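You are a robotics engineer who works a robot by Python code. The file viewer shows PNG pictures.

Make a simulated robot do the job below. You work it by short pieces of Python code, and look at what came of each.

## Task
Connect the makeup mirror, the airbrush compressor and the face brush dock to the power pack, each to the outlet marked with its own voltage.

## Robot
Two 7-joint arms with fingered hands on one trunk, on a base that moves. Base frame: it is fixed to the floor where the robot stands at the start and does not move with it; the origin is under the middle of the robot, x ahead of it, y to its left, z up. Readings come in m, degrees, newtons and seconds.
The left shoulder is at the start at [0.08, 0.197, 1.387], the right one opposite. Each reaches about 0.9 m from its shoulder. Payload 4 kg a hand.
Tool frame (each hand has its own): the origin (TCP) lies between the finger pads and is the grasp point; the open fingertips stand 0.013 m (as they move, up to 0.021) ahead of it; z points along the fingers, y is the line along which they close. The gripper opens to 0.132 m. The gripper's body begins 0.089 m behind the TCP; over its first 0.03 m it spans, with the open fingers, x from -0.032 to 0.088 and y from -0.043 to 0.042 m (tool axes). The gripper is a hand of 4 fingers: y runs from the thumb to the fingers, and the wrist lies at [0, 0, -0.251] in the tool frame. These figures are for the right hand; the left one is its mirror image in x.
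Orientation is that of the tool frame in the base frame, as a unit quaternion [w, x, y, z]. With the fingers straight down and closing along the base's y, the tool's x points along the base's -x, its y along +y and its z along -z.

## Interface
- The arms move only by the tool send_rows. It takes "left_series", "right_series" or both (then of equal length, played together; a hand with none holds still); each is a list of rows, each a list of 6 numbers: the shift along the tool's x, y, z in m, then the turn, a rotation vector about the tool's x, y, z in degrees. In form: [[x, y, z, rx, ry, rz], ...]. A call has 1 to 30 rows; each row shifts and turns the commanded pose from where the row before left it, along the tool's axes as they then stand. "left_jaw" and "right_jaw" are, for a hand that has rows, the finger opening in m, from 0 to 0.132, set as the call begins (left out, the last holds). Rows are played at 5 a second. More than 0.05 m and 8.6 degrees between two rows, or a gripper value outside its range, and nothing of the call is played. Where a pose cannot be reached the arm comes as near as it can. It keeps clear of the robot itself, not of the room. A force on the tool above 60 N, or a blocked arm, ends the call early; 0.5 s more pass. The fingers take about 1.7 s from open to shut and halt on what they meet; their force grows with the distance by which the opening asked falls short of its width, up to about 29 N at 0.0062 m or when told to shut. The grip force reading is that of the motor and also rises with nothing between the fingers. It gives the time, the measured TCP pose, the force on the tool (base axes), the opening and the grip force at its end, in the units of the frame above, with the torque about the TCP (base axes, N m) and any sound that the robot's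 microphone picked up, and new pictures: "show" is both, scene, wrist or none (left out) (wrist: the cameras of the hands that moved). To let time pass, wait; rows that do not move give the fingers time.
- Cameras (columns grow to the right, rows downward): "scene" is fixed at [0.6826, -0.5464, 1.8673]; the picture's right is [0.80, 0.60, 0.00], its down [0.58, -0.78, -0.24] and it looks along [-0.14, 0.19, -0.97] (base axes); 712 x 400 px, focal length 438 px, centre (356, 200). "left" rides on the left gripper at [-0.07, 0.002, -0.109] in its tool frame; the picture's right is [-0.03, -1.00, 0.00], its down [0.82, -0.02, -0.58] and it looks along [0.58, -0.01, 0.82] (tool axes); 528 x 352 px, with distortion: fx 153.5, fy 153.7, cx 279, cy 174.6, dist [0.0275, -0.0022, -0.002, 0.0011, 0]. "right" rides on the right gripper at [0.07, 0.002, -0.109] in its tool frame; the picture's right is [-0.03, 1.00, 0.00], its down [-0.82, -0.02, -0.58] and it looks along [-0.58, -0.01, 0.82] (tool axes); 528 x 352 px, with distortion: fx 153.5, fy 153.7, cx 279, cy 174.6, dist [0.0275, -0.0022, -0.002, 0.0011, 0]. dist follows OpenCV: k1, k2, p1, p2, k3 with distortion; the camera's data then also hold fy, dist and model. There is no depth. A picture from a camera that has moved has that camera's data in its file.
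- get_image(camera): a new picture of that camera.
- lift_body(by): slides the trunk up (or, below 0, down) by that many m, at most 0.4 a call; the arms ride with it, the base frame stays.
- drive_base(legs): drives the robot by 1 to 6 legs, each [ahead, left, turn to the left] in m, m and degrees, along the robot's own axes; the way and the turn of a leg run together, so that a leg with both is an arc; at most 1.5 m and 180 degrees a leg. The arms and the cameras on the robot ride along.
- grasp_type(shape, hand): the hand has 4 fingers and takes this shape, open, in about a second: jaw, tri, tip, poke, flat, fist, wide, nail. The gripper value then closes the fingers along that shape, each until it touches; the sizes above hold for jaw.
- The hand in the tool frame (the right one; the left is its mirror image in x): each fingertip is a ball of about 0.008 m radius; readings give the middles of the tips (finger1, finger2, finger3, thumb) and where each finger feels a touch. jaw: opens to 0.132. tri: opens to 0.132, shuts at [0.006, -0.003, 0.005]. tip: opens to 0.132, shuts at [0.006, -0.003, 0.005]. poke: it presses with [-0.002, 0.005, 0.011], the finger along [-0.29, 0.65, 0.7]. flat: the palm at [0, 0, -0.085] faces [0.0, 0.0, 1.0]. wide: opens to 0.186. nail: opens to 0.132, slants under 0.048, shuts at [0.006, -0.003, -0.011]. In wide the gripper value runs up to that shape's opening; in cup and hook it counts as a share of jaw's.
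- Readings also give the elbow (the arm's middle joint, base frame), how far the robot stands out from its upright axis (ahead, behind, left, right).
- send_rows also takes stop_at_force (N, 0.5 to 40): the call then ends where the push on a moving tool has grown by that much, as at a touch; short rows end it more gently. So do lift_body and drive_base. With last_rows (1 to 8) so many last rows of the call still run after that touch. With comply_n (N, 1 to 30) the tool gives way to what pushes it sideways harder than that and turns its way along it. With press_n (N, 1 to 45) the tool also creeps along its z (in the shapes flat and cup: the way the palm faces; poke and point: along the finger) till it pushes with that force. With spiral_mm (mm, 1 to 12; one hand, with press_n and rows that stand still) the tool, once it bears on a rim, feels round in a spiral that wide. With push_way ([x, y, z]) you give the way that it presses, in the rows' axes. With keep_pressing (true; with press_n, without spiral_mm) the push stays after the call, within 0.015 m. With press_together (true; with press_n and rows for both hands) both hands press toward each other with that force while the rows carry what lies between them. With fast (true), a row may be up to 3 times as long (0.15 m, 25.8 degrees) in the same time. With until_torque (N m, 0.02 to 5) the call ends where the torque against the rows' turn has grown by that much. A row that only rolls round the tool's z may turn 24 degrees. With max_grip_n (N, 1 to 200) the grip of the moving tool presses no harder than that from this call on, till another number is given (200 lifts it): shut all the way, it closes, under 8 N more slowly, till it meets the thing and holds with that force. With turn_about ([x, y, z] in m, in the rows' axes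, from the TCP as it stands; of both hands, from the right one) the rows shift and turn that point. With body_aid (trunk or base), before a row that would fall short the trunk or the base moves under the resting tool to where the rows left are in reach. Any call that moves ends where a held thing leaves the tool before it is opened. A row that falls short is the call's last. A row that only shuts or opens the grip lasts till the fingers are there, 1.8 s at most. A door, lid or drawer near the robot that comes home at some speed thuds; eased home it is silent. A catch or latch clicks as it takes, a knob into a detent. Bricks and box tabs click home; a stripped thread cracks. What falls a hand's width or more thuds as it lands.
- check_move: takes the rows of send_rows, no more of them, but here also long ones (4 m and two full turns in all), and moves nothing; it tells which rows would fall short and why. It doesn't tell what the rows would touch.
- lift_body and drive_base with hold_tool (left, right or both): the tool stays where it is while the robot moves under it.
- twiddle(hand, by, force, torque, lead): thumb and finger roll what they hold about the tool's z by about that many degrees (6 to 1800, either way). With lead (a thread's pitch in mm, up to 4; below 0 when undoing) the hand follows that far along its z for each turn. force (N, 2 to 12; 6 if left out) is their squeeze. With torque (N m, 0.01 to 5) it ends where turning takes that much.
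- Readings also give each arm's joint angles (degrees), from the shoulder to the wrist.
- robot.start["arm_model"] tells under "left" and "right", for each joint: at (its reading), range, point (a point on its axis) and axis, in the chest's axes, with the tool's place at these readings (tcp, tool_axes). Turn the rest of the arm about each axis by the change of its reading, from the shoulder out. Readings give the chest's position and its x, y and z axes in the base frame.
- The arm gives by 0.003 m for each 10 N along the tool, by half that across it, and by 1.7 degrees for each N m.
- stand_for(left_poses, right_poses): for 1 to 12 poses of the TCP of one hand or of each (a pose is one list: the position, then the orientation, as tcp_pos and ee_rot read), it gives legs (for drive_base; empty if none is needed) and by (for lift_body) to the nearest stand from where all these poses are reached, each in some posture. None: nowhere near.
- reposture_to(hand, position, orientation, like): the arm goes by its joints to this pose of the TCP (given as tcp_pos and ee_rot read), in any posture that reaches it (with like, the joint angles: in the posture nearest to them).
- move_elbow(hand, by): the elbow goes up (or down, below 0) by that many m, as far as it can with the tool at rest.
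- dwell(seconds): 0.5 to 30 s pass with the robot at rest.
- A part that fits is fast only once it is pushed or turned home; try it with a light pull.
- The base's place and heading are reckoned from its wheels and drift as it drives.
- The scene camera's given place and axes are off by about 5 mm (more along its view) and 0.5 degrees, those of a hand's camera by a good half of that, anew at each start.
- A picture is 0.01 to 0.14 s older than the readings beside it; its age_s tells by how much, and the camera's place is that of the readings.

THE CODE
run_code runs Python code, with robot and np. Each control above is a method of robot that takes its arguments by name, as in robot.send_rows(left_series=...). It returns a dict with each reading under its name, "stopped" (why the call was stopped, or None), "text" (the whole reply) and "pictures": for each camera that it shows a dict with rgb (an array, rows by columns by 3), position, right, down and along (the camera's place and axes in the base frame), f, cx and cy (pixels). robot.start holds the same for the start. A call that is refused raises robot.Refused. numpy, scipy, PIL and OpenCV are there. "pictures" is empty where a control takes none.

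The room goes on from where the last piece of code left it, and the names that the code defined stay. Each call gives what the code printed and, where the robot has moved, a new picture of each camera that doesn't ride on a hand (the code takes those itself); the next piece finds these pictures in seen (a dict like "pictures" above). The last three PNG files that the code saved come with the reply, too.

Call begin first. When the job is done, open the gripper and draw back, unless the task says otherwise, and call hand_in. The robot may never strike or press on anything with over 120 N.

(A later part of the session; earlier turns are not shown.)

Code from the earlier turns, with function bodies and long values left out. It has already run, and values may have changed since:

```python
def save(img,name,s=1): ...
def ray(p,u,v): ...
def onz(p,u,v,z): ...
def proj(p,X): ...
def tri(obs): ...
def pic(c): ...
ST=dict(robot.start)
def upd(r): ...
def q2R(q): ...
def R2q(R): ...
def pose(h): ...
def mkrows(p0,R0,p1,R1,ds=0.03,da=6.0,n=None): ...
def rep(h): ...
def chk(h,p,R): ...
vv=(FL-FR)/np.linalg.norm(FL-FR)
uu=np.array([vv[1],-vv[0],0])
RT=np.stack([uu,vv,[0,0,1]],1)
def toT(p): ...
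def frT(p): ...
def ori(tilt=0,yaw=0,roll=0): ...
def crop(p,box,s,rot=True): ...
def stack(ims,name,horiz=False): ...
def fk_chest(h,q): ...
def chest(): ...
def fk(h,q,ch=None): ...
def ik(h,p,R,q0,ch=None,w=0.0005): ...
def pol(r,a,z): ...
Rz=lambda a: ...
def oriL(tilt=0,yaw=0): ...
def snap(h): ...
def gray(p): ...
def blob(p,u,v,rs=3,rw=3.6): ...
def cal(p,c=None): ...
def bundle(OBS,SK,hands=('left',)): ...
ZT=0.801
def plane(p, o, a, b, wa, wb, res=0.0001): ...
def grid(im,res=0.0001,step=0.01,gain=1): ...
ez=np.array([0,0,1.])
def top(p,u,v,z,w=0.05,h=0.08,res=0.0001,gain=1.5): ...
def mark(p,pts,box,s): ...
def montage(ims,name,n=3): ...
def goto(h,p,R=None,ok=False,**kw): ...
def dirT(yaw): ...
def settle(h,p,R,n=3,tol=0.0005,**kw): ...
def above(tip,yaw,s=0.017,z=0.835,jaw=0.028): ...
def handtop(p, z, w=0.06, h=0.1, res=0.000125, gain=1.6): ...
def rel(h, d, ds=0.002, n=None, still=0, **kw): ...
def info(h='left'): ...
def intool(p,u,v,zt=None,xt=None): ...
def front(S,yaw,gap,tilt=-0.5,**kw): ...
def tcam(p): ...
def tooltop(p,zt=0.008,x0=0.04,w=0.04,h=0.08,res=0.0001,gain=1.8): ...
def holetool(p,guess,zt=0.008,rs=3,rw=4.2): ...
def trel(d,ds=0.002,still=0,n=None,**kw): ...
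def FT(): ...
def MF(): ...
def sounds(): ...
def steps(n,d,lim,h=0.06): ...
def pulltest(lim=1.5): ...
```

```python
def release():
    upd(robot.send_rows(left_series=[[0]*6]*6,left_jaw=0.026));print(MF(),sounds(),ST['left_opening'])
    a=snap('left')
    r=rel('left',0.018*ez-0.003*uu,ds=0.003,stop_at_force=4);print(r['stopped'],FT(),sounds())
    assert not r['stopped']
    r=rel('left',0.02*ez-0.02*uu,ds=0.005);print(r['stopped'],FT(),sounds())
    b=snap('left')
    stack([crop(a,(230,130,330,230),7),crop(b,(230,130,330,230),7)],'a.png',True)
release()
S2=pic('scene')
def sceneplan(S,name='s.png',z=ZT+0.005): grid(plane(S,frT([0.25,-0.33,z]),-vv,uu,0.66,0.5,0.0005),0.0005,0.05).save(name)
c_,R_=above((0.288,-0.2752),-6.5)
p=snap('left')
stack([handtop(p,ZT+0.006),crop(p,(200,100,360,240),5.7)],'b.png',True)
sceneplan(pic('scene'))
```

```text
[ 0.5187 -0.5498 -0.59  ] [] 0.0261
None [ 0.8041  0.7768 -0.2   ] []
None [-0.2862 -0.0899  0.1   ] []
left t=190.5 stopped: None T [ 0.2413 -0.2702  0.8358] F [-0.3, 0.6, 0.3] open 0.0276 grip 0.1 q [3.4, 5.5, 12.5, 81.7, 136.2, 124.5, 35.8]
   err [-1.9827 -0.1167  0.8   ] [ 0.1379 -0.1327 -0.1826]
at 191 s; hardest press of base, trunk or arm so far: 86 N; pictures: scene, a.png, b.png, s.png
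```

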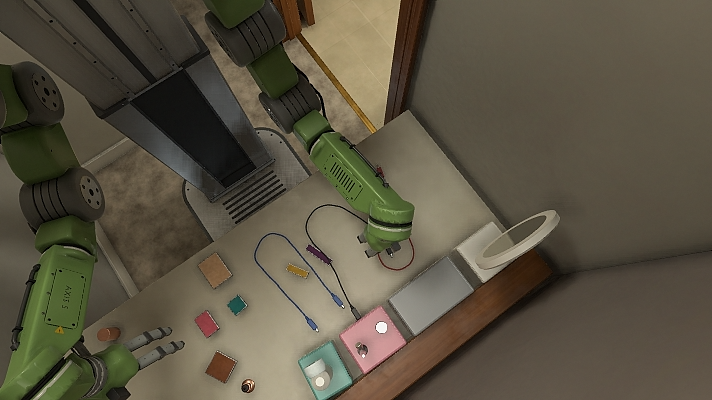

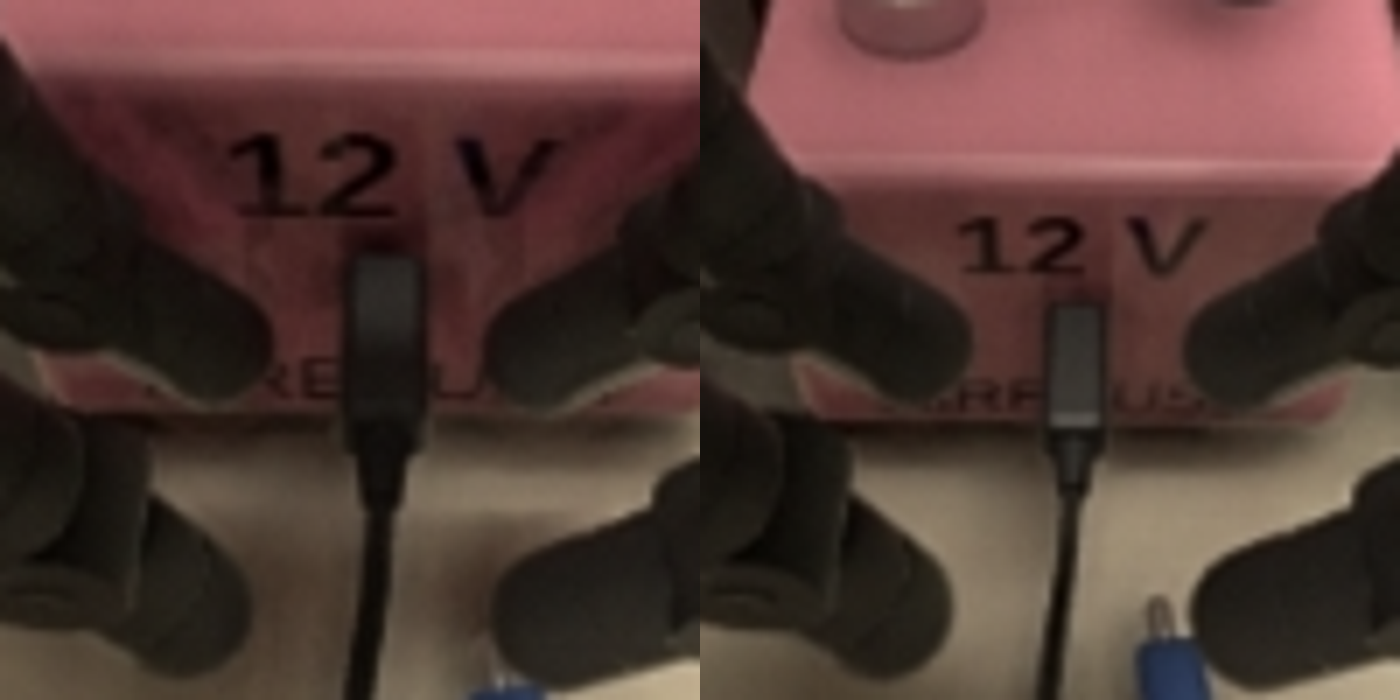

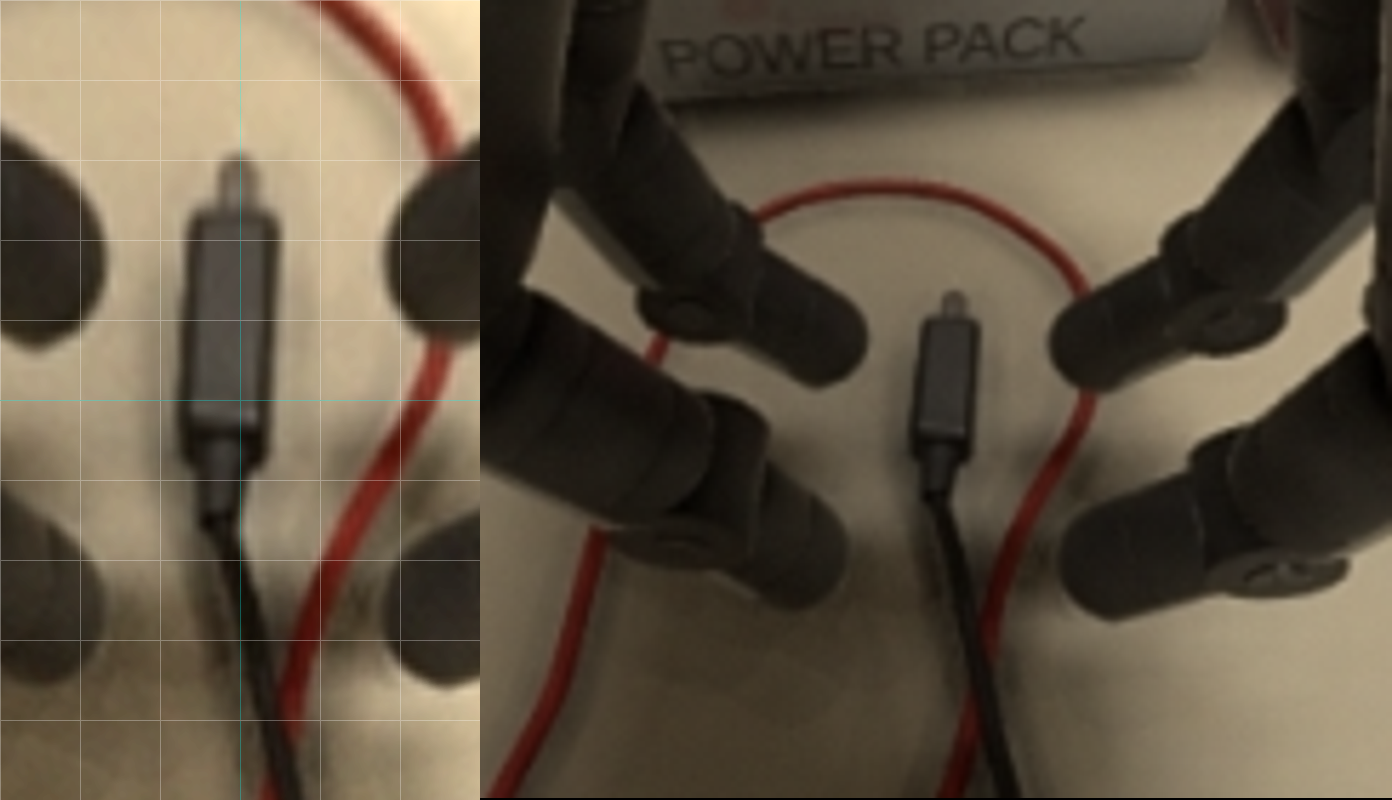

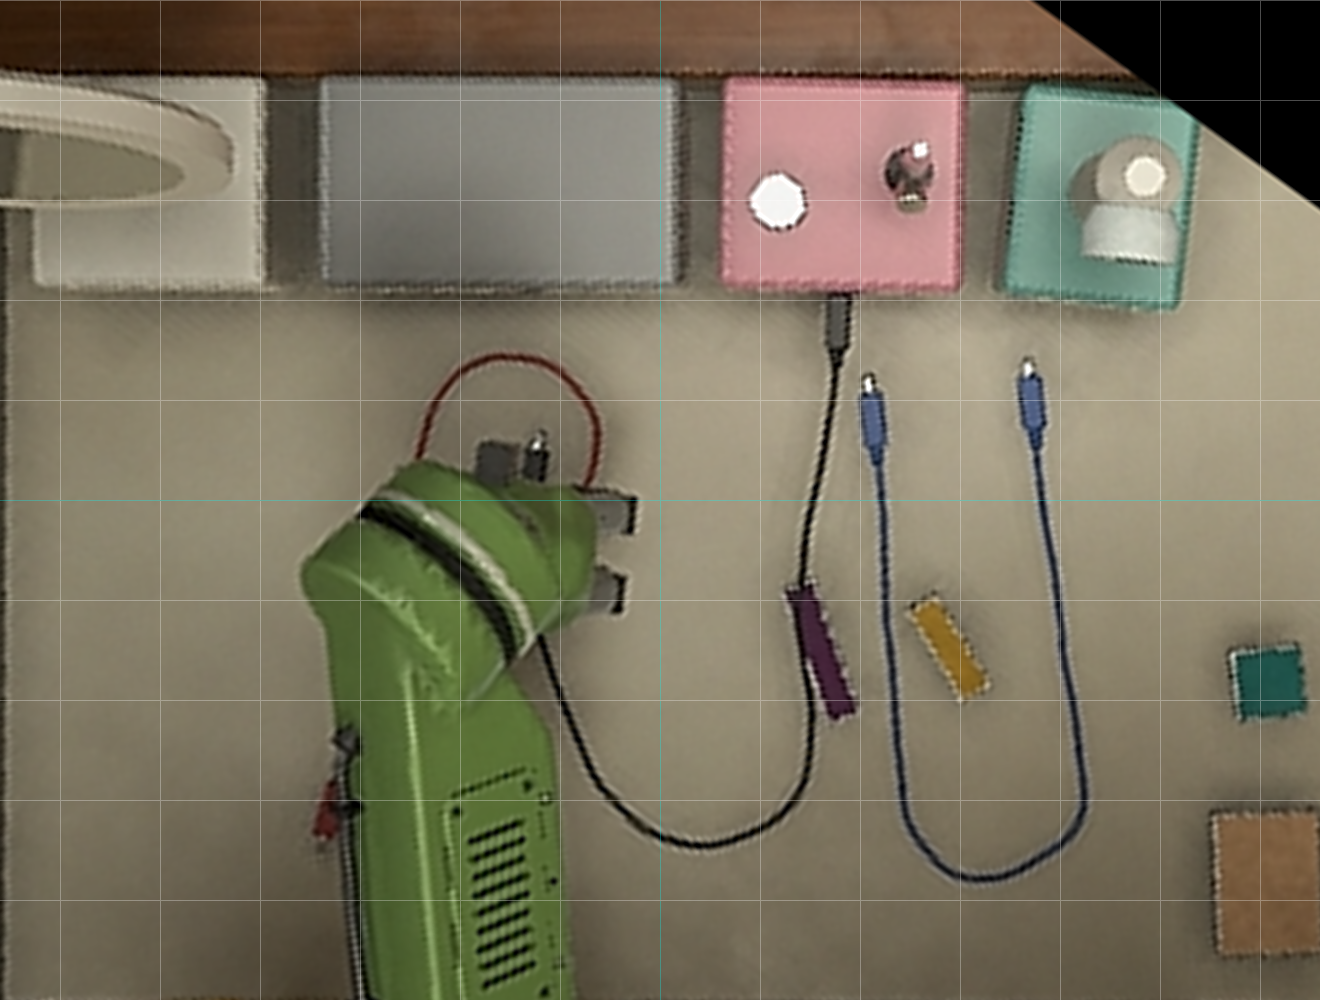

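```python
def adjust(dx,dy,dyaw,z=None,jaw=None):
    # dx ahead, dy to the left, about the front pinch point
    p0,R0=pose('left');f=R0[:,0].copy();f[2]=0;f/=np.linalg.norm(f);l=np.cross(ez,f)
    yaw=np.degrees(np.arctan2(f@vv,f@uu))+dyaw;R=oriL(-0.5,yaw)
    pin=p0+0.018*f+dx*f+dy*l;p=pin-0.018*(RT@dirT(yaw));p[2]=p0[2] if z is None else z
    goto('left',p,R,quiet=True,ds=0.004,jaw=jaw);settle('left',p,R,n=2,tol=0.0007);print('yaw',yaw)
def look(name='b.png',z=ZT+0.006):
    p=snap('left');t=tcam(p);zt=p['tcp'][2]-z
    # table-level plane in tool axes
    Rm=p['R'];f=Rm[:,0].copy();f[2]=0;f/=np.linalg.norm(f);o=p['tcp']+0.018*f;o[2]=z
    im=grid(plane(t,Rm.T@(o-p['tcp']),Rm.T@np.cross(f,ez),Rm.T@f,0.06,0.10,0.000125),0.000125,gain=1.7)
    stack([im,crop(p,(200,100,360,240),5.7)],name,True);return p
adjust(0.002,0.002,-3.9,z=0.826,jaw=0.021)
look()
```

```text
left t=192.6 stopped: None T [ 0.2424 -0.2665  0.8261] F [0.9, 0.3, -1.1] open 0.0196 grip 0.1 q [3.8, 6.2, 11.6, 80.2, 137.7, 121.9, 32.9]
   err [-1.2634  0.7475  0.1   ] [ 0.1091 -0.0201 -0.1036]
yaw -10.581393784283396
at 193 s; hardest press of base, trunk or arm so far: 86 N; pictures: scene, b.png
```

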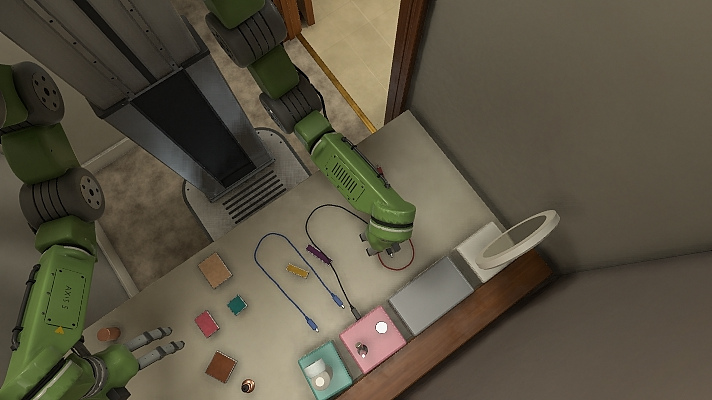

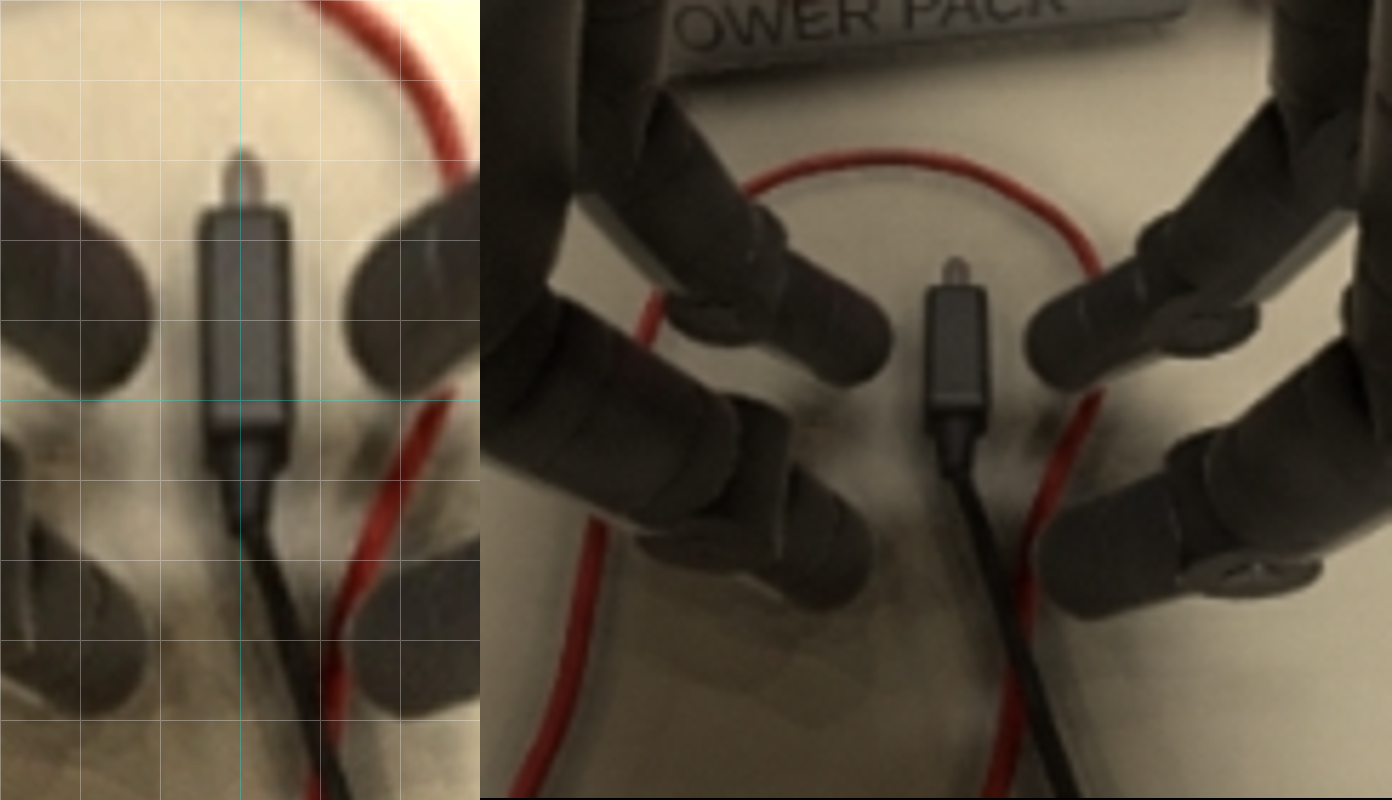

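```python
def grab(fwd=0.0,lift=0.036):
    f=pose('left')[1][:,0].copy();f[2]=0
    rel('left',fwd*f+(0.821-pose('left')[0][2])*ez,ds=0.003);
    rel('left',-0.012*ez,ds=0.0006,stop_at_force=2.5);info()
    upd(robot.send_rows(left_series=[[0]*6]*8,left_jaw=0.0,max_grip_n=10));
    upd(robot.send_rows(left_series=[[0]*6]*5,left_jaw=0.0,max_grip_n=200));info();print(MF())
    global ZG;ZG=pose('left')[0][2]
    a=snap('left')
    rel('left',lift*ez,ds=0.004,still=2);info()
    b=snap('left')
    stack([tooltop(a),tooltop(b),crop(b,(200,100,360,240),5.7)],'a.png',True)
grab(0.0015)
```

```text
left t=196.7 stopped: stopped in row 14 (left hand): the force on the tool changed by as much as was asked; the commanded pose now lies on the row's line, as far along as the tool got T [ 0.2442 -0.267   0.8151] F [0.1, 0.4, 0.3] open 0.0197 grip 0.2 q [3.8, 7.0, 10.3, 78.8, 139.5, 118.8, 34.7]
   tips [[-0.0176, 0.0185, 0.005], [0.0177, 0.0177, 0.0053], [0.0177, -0.0182, 0.005], [-0.0178, -0.0173, 0.0063]] M [0.03, -0.04, 0.01]
   left_touch: [-, [0.0228, 0.018, 0.0143], [0.0229, -0.0167, 0.0152], -]
left t=200.4 stopped: None T [ 0.2439 -0.2675  0.8141] F [0.5, 0.2, 1.9] open 0.0 grip 29.4 q [3.8, 7.0, 10.3, 78.8, 139.4, 118.9, 34.7]
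   tips [[-0.0174, 0.0067, 0.0045], [0.0175, 0.0103, 0.0053], [0.0181, -0.0104, 0.0051], [-0.0181, -0.0013, 0.0034]] M [0.02, 0.05, 0.0]
   left_touch: [-, [0.0175, 0.0056, 0.0045], [0.0188, -0.0065, 0.0049], -]
[-0.3672 -0.5661  1.24  ]
left t=203.7 stopped: None T [ 0.2445 -0.2676  0.849 ] F [-0.5, -0.5, -0.5] open 0.0 grip 29.1 q [3.8, 5.1, 14.9, 82.1, 133.8, 128.4, 29.0]
   tips [[-0.0174, 0.0067, 0.0045], [0.0175, 0.0103, 0.0053], [0.0181, -0.0104, 0.0051], [-0.0181, -0.0013, 0.0034]] M [-0.01, 0.02, 0.01]
   left_touch: [-, [0.0177, 0.0061, 0.0052], [0.0185, -0.0058, 0.0051], -]
at 204 s; hardest press of base, trunk or arm so far: 86 N; pictures: scene, a.png
```

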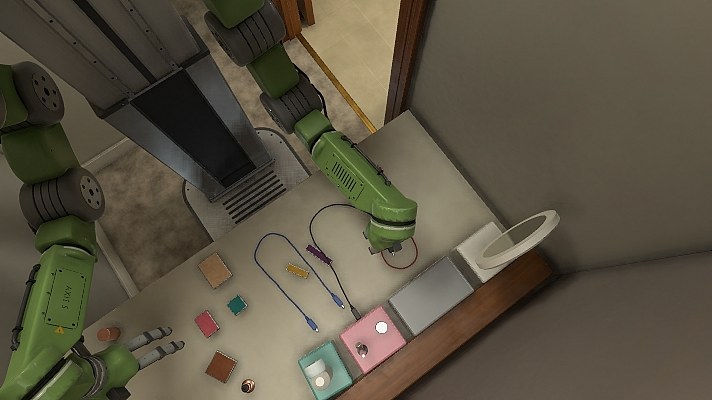

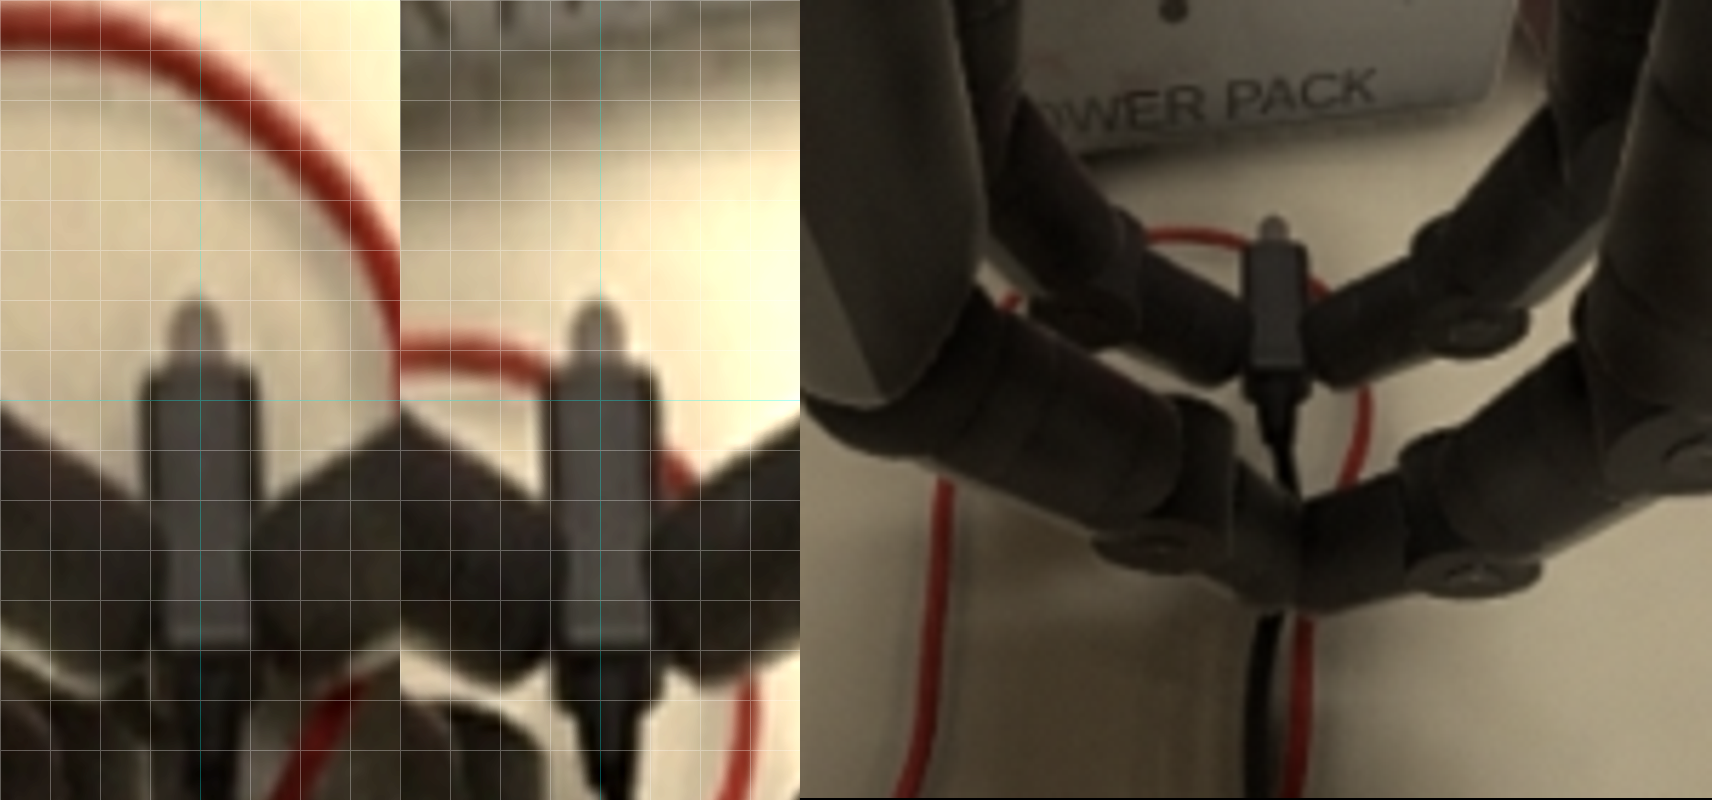

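```python
rel('left',-0.028*ez,ds=0.004)
rel('left',-0.012*ez,ds=0.0006,stop_at_force=2.5);info()
upd(robot.send_rows(left_series=[[0]*6]*6,left_jaw=0.02))
rel('left',0.008*ez,ds=0.004,still=2);rep('left')
look()
```

```text
left t=212.5 stopped: stopped in row 13 (left hand): the force on the tool changed by as much as was asked; the commanded pose now lies on the row's line, as far along as the tool got T [ 0.2458 -0.2662  0.816 ] F [-0.3, 0.3, 0.0] open 0.0 grip 28.9 q [4.0, 6.7, 10.7, 79.0, 139.7, 119.0, 34.4]
   tips [[-0.0174, 0.0067, 0.0045], [0.0175, 0.0103, 0.0053], [0.0181, -0.0104, 0.0051], [-0.0181, -0.0013, 0.0034]] M [-0.02, -0.02, 0.01]
   left_touch: [-, [0.0177, 0.0064, 0.0054], [0.0182, -0.0066, 0.0049], -]
left t=216.0 stopped: None T [ 0.2445 -0.2676  0.824 ] F [0.6, 0.8, 0.4] open 0.02 grip 0.2 q [3.9, 6.1, 11.7, 80.0, 138.5, 121.1, 33.3]
at 216 s; hardest press of base, trunk or arm so far: 86 N; pictures: scene, b.png
```

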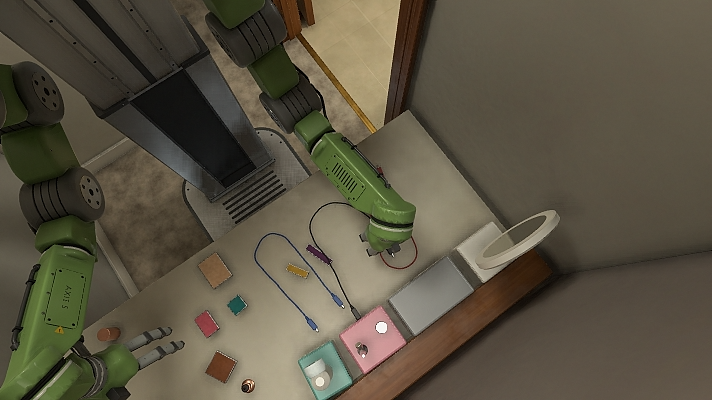

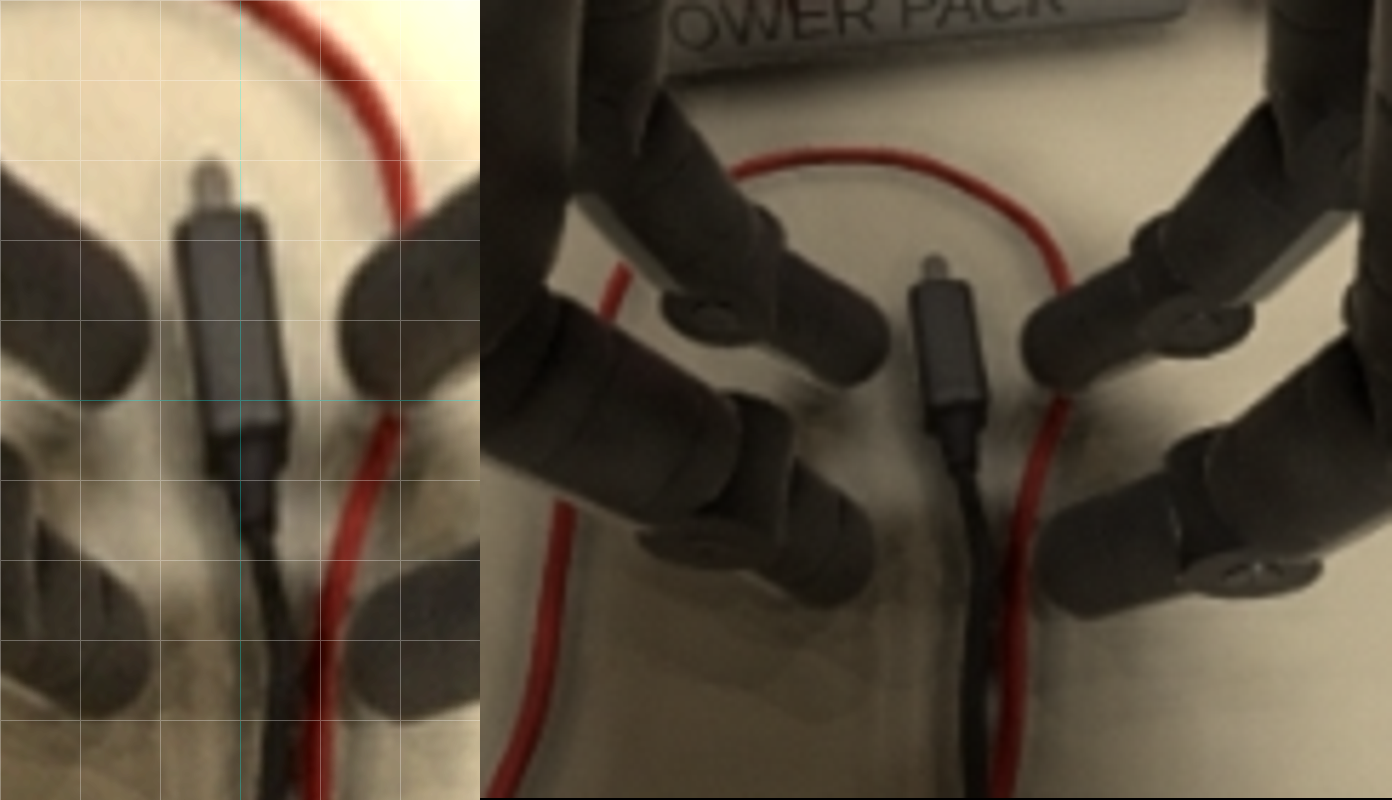

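```python
adjust(0.005,0.001,7.0,z=0.824)
look()
grab(0.0)
```

```text
left t=217.8 stopped: None T [ 0.2497 -0.2698  0.8247] F [0.1, -0.2, -0.4] open 0.02 grip 0.1 q [3.5, 7.5, 11.0, 79.0, 138.7, 120.9, 40.9]
   err [ 0.3875 -0.116   0.7   ] [-0.0864 -0.0438  0.1498]
yaw -3.68459352416167
left t=221.5 stopped: stopped in row 12 (left hand): the force on the tool changed by as much as was asked; the commanded pose now lies on the row's line, as far along as the tool got T [ 0.2486 -0.2692  0.8156] F [1.2, 1.2, 0.0] open 0.0203 grip 0.2 q [3.7, 7.9, 10.0, 78.0, 140.0, 118.7, 42.1]
   tips [[-0.0186, 0.0184, 0.0049], [0.018, 0.018, 0.0048], [0.0176, -0.0177, 0.0054], [-0.0179, -0.018, 0.0051]] M [0.0, 0.02, -0.04]
left t=224.9 stopped: None T [ 0.2505 -0.2684  0.8156] F [-0.2, -0.5, 1.2] open 0.0 grip 29.3 q [3.6, 8.2, 9.9, 77.8, 140.1, 118.6, 42.2]
   tips [[-0.0173, 0.006, 0.0053], [0.0183, 0.0099, 0.0053], [0.0175, -0.0108, 0.0052], [-0.0181, -0.0006, 0.005]] M [0.0, 0.05, -0.02]
   left_touch: [-, [0.0179, 0.0066, 0.0052], [0.0185, -0.0061, 0.0049], -]
[-0.0598 -1.0775  1.9   ]
left t=228.0 stopped: None T [ 0.2495 -0.2706  0.8514] F [0.6, -0.7, 0.0] open 0.0 grip 29.0 q [3.6, 6.0, 14.5, 81.4, 134.4, 128.0, 36.6]
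   tips [[-0.0173, 0.006, 0.0053], [0.0183, 0.0099, 0.0053], [0.0175, -0.0108, 0.0052], [-0.0181, -0.0006, 0.005]] M [-0.01, 0.03, -0.01]
   left_touch: [-, [0.0173, 0.0058, 0.0053], [0.0189, -0.0056, 0.0045], -]
at 228 s; hardest press of base, trunk or arm so far: 86 N; pictures: scene, b.png, a.png
```

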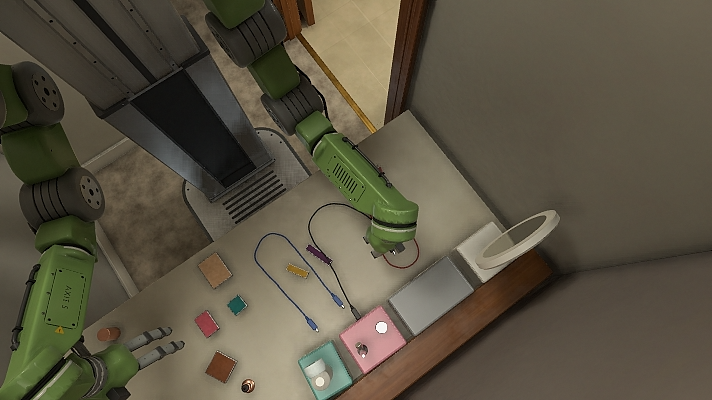

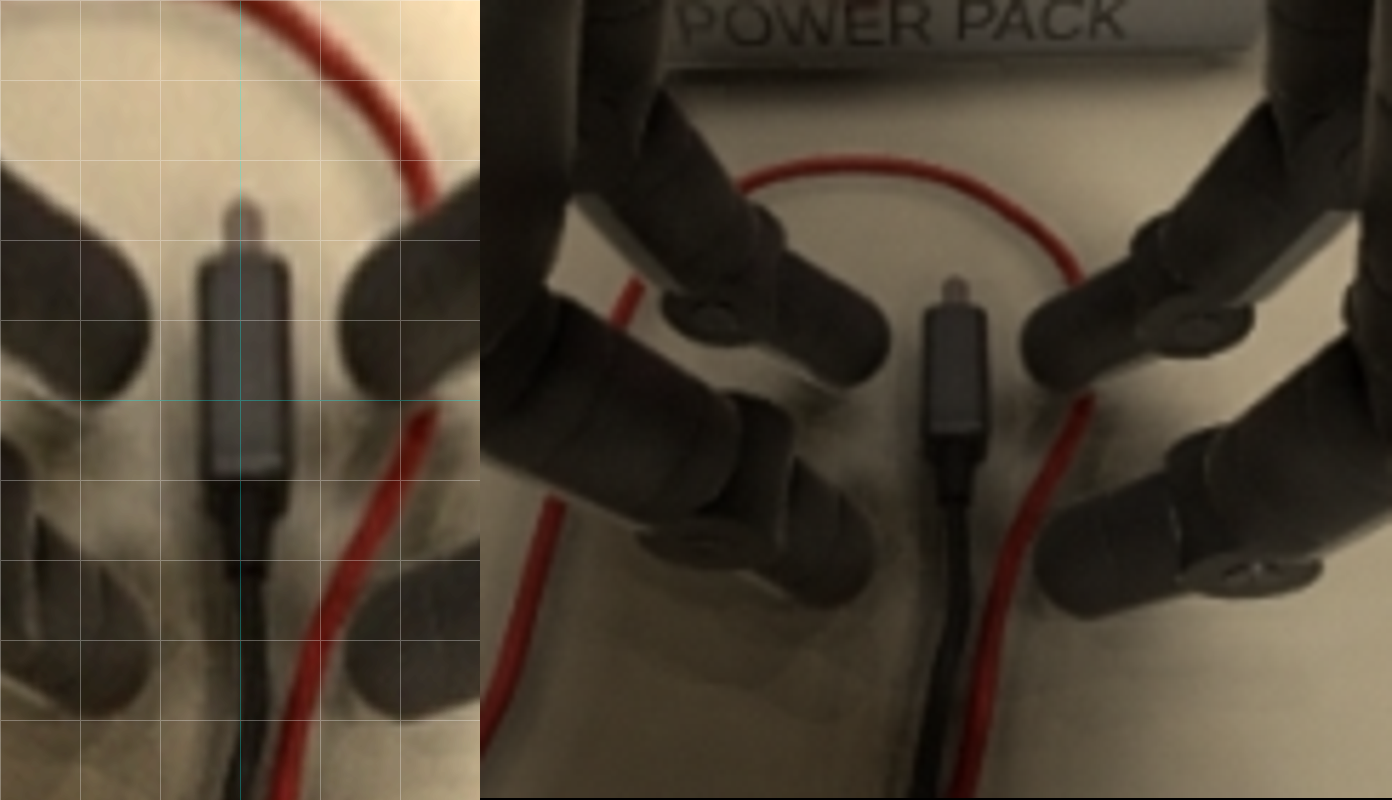

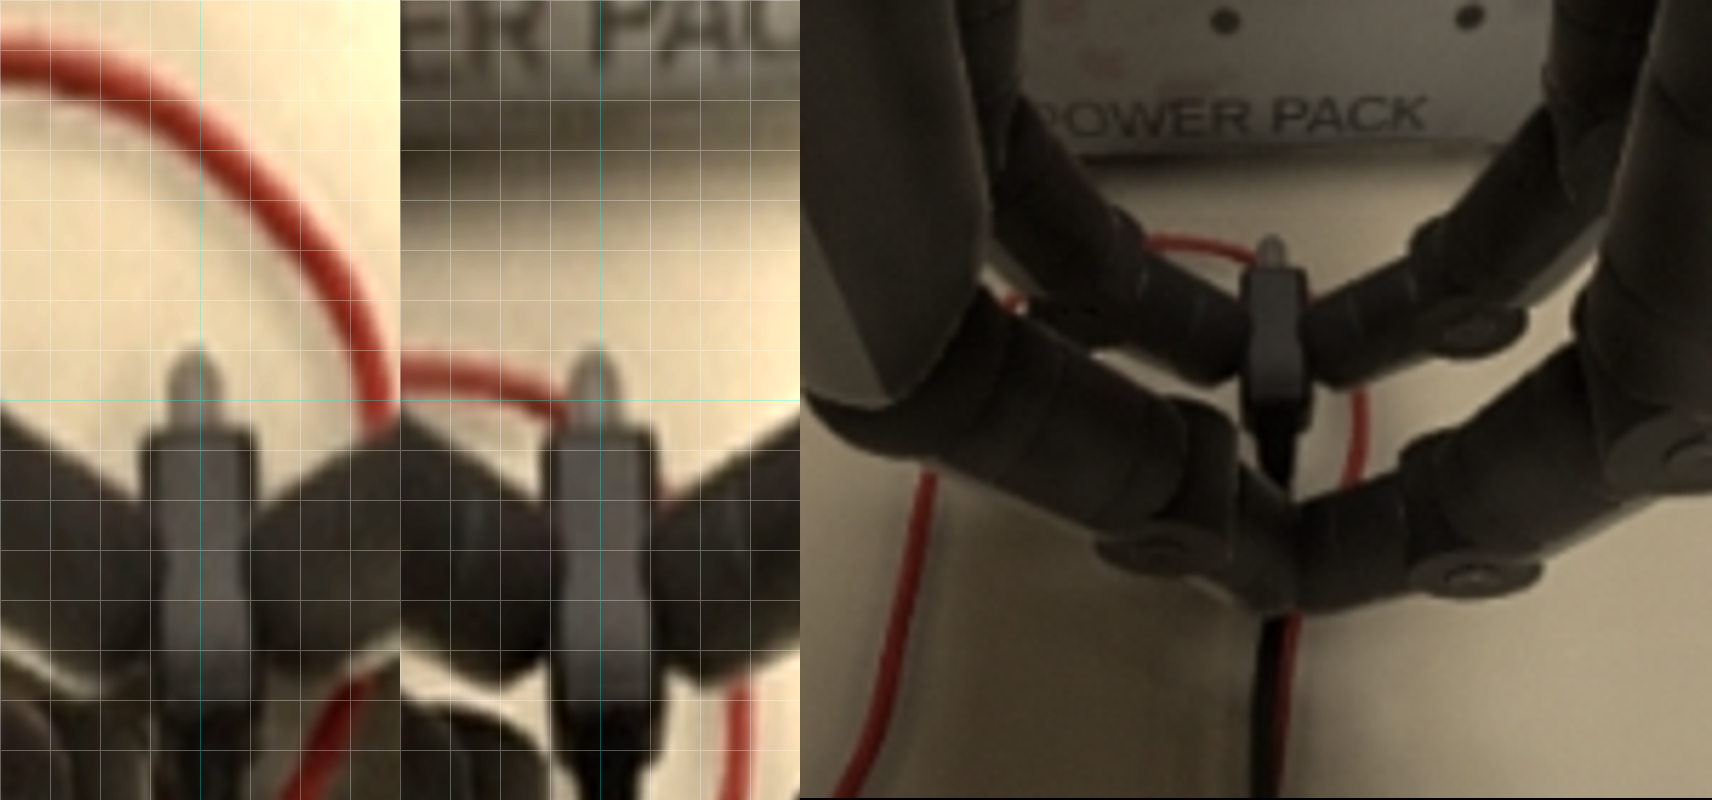

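```python
def sight(S,ty,rs=3):
    f=snap('left');g=f['R'].T@(S-f['tcp']);g[2]=0.008
    hT=holetool(f,g,rs=rs);w=toT(f['tcp']+f['R']@hT)
    print('tcp',toT(f['tcp']),'hole in tool',hT,'->',w,'lateral err mm %.2f'%((hT[1]-ty)*1000));return f,hT
def approach(S,yaw,ty,z,gaps=(0.04,0.02,0.009)):
    R=oriL(-0.5,yaw);ims=[];S=S.copy()
    for g in gaps:
        p=S-RT@dirT(yaw)*g-R@np.array([0.0425,ty,0.008]);p[2]=z
        goto('left',p,R,quiet=True,ds=0.008);settle('left',p,R,n=2,tol=0.0006)
        f,hT=sight(S,ty);ims.append(tooltop(f))
        Sn=f['tcp']+f['R']@hT;S[:2]=Sn[:2]
    stack(ims+[crop(f,(220,120,340,240),6.6)],'a.png',True);return S,hT
S_,hT=approach(frT([0.3605,-0.3190,0.8435]),-1.2,-0.0005,0.8514)
```

```text
left t=230.9 stopped: None T [ 0.2798 -0.3151  0.8525] F [0.1, 0.2, 0.5] open 0.0 grip 28.4 q [-2.9, 12.5, 12.1, 75.8, 135.5, 125.4, 47.1]
   err [1.7634 2.6373 1.1   ] [ 0.298  -0.2245  0.1132]
tcp [ 0.2798 -0.3151  0.8525] hole in tool [0.0791 0.0021 0.008 ] -> [ 0.3588 -0.3187  0.8441] lateral err mm 2.63
left t=232.9 stopped: None T [ 0.2966 -0.3168  0.8519] F [-0.5, 0.3, -0.3] open 0.0 grip 29.1 q [-3.0, 16.3, 10.7, 71.9, 136.7, 123.4, 48.4]
   err [0.1989 1.1244 0.5   ] [0.4924 0.0348 0.1124]
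tcp [ 0.2966 -0.3168  0.8519] hole in tool [0.0637 0.0013 0.008 ] -> [ 0.3602 -0.3192  0.8433] lateral err mm 1.78
left t=234.6 stopped: None T [ 0.3085 -0.3181  0.8521] F [-0.1, -0.3, 0.3] open 0.0 grip 29.3 q [-3.1, 19.0, 9.6, 69.3, 138.1, 121.5, 49.7]
   err [-0.2203  0.5583  0.7   ] [ 0.1689 -0.1272  0.2269]
tcp [ 0.3085 -0.3181  0.8521] hole in tool [ 0.0503 -0.0008  0.008 ] -> [ 0.3588 -0.318   0.8438] lateral err mm -0.35
at 235 s; hardest press of base, trunk or arm so far: 86 N; pictures: scene, a.png
```

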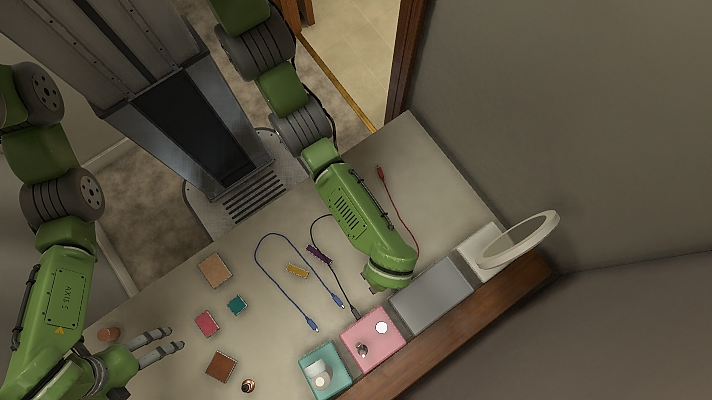

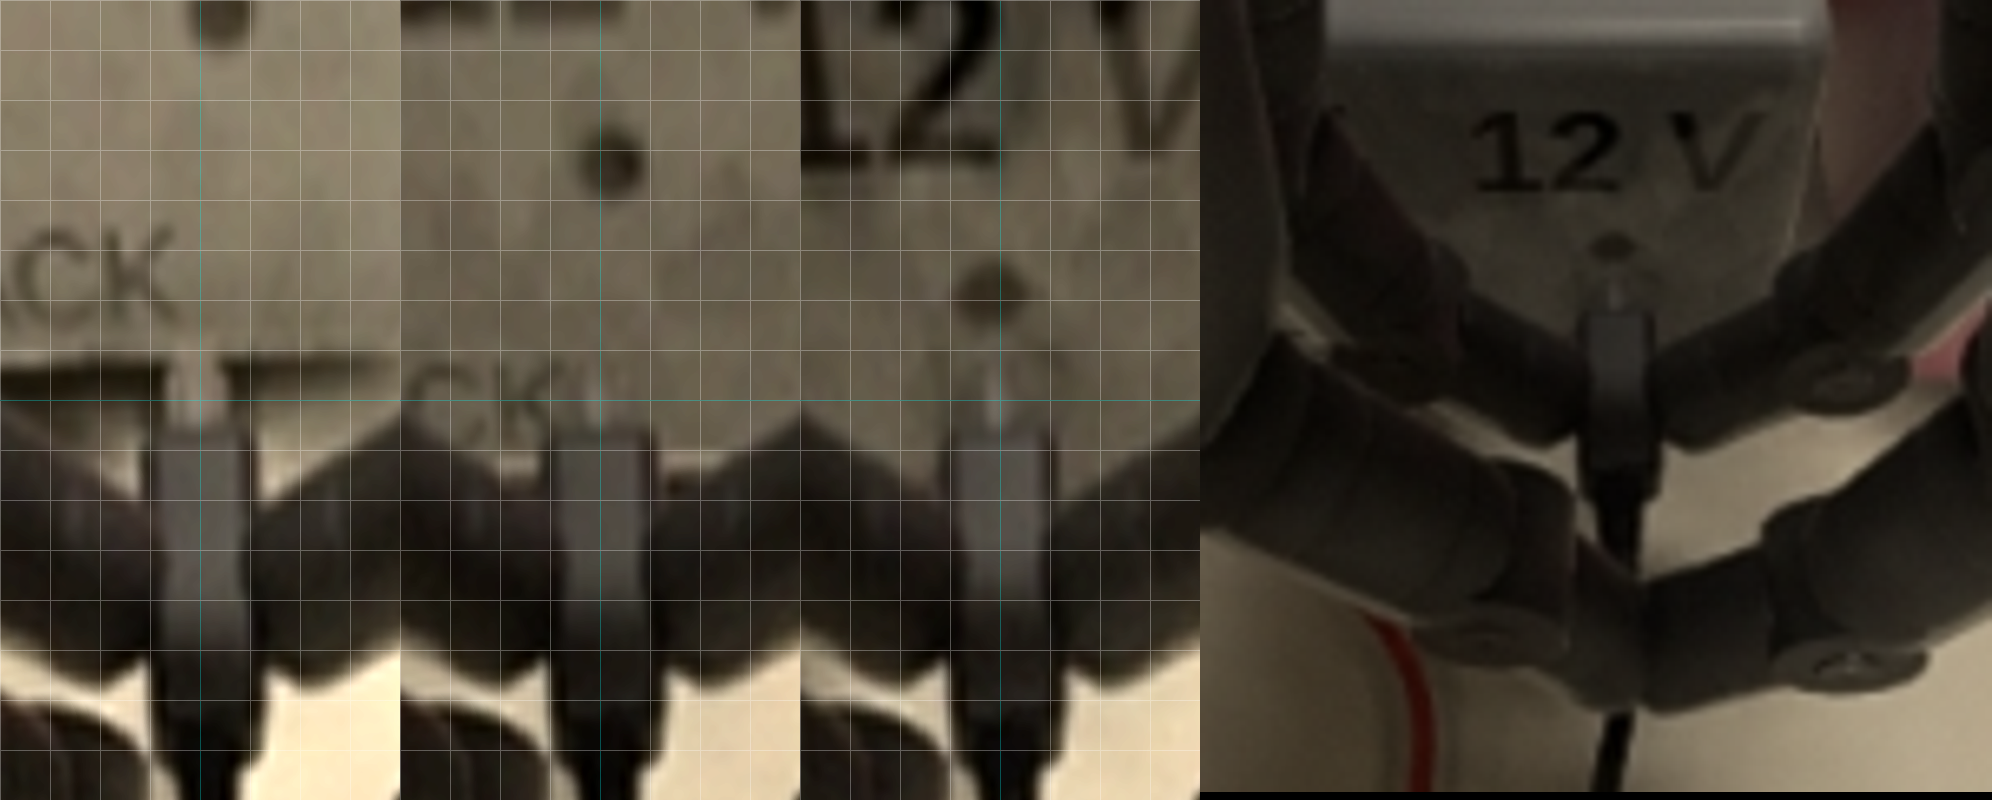

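```python
trel([0.003,-0.0001,0.0008],ds=0.001,still=3);print(toT(pose('left')[0]))
steps(5,[0.0018,0,0],2.0)
```

```text
[ 0.3108 -0.3202  0.8516]
[ 0.3138 -0.3207  0.8502] [-0.015   0.0477  0.07  ] [0.01, 0.02, -0.03] [] None
[ 0.3128 -0.3204  0.8509] [ 0.4236 -0.0137 -0.11  ] [-0.01, 0.0, -0.01] [] None
[ 0.3159 -0.3194  0.8513] [0.1979 0.1041 0.02  ] [0.0, -0.01, -0.01] [] None
[ 0.3178 -0.3197  0.85  ] [-0.1788 -0.0981  0.01  ] [0.01, -0.01, -0.03] [] None
[ 0.3198 -0.3202  0.8499] [-2.108   1.0043 -1.06  ] [0.01, 0.01, 0.02] [] None
at 244 s; hardest press of base, trunk or arm so far: 86 N; pictures: scene, a.png
```

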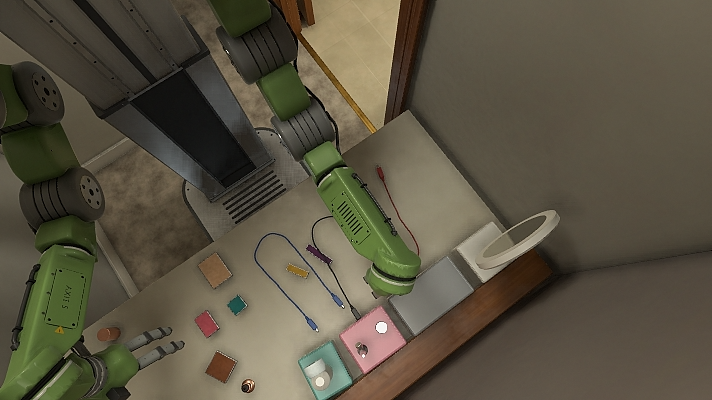

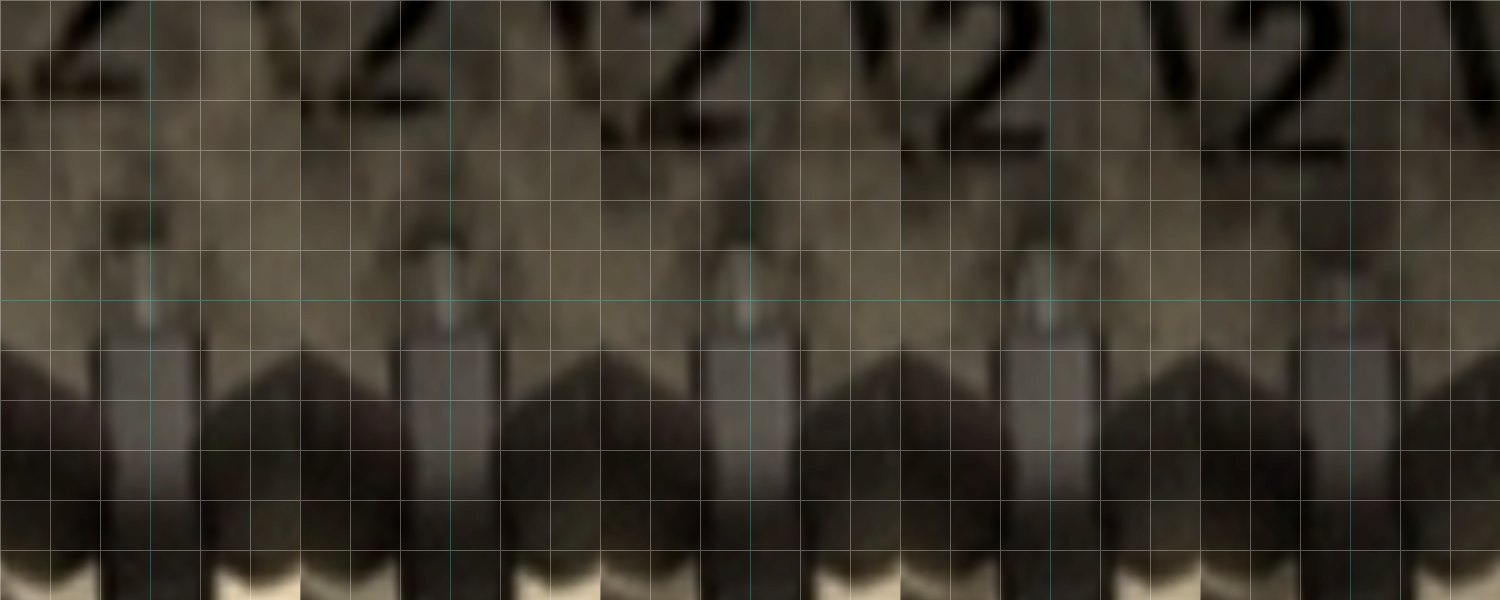

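```python
def push(n=8,lim=12,d=0.002):
    ims=[];sn=False
    for i in range(n):
        m=MF();c=np.clip(np.array([-m[1],-m[2]])*0.00015,-0.0005,0.0005)
        r=trel([d,c[0],c[1]],ds=0.00075,still=4);f=snap('left');s=sounds();print(toT(pose('left')[0]),MF(),ST['left_moment'],s,r['stopped']);ims.append(tooltop(f,h=0.06,w=0.03))
        sn=sn or bool(s)
        if MF()[0]<-lim or r['stopped'] or (sn and MF()[0]<-9.5): break
    stack(ims[-5:],'a.png',True)
trel([0,-0.0003,0],still=3)
push()
```

```text
[ 0.3212 -0.32    0.8499] [-4.173   0.8376 -0.51  ] [0.02, 0.02, 0.04] [] None
[ 0.3222 -0.3199  0.8501] [-5.9294  0.5897  0.09  ] [0.01, 0.09, 0.06] [] None
[ 0.3228 -0.3207  0.8504] [-7.1718  0.4404  0.17  ] [0.02, 0.07, 0.04] [] None
[ 0.3246 -0.3195  0.8497] [-9.7211  0.981   0.76  ] [0.05, 0.04, 0.05] [] None
[ 0.3276 -0.32    0.8501] [-7.7737  0.3875  0.32  ] [0.07, 0.05, 0.0] ['heard: snap'] None
[ 0.329  -0.3205  0.8499] [-10.0485   0.8887   0.    ] [0.01, 0.06, 0.02] [] None
at 255 s; hardest press of base, trunk or arm so far: 86 N; pictures: scene, a.png
```

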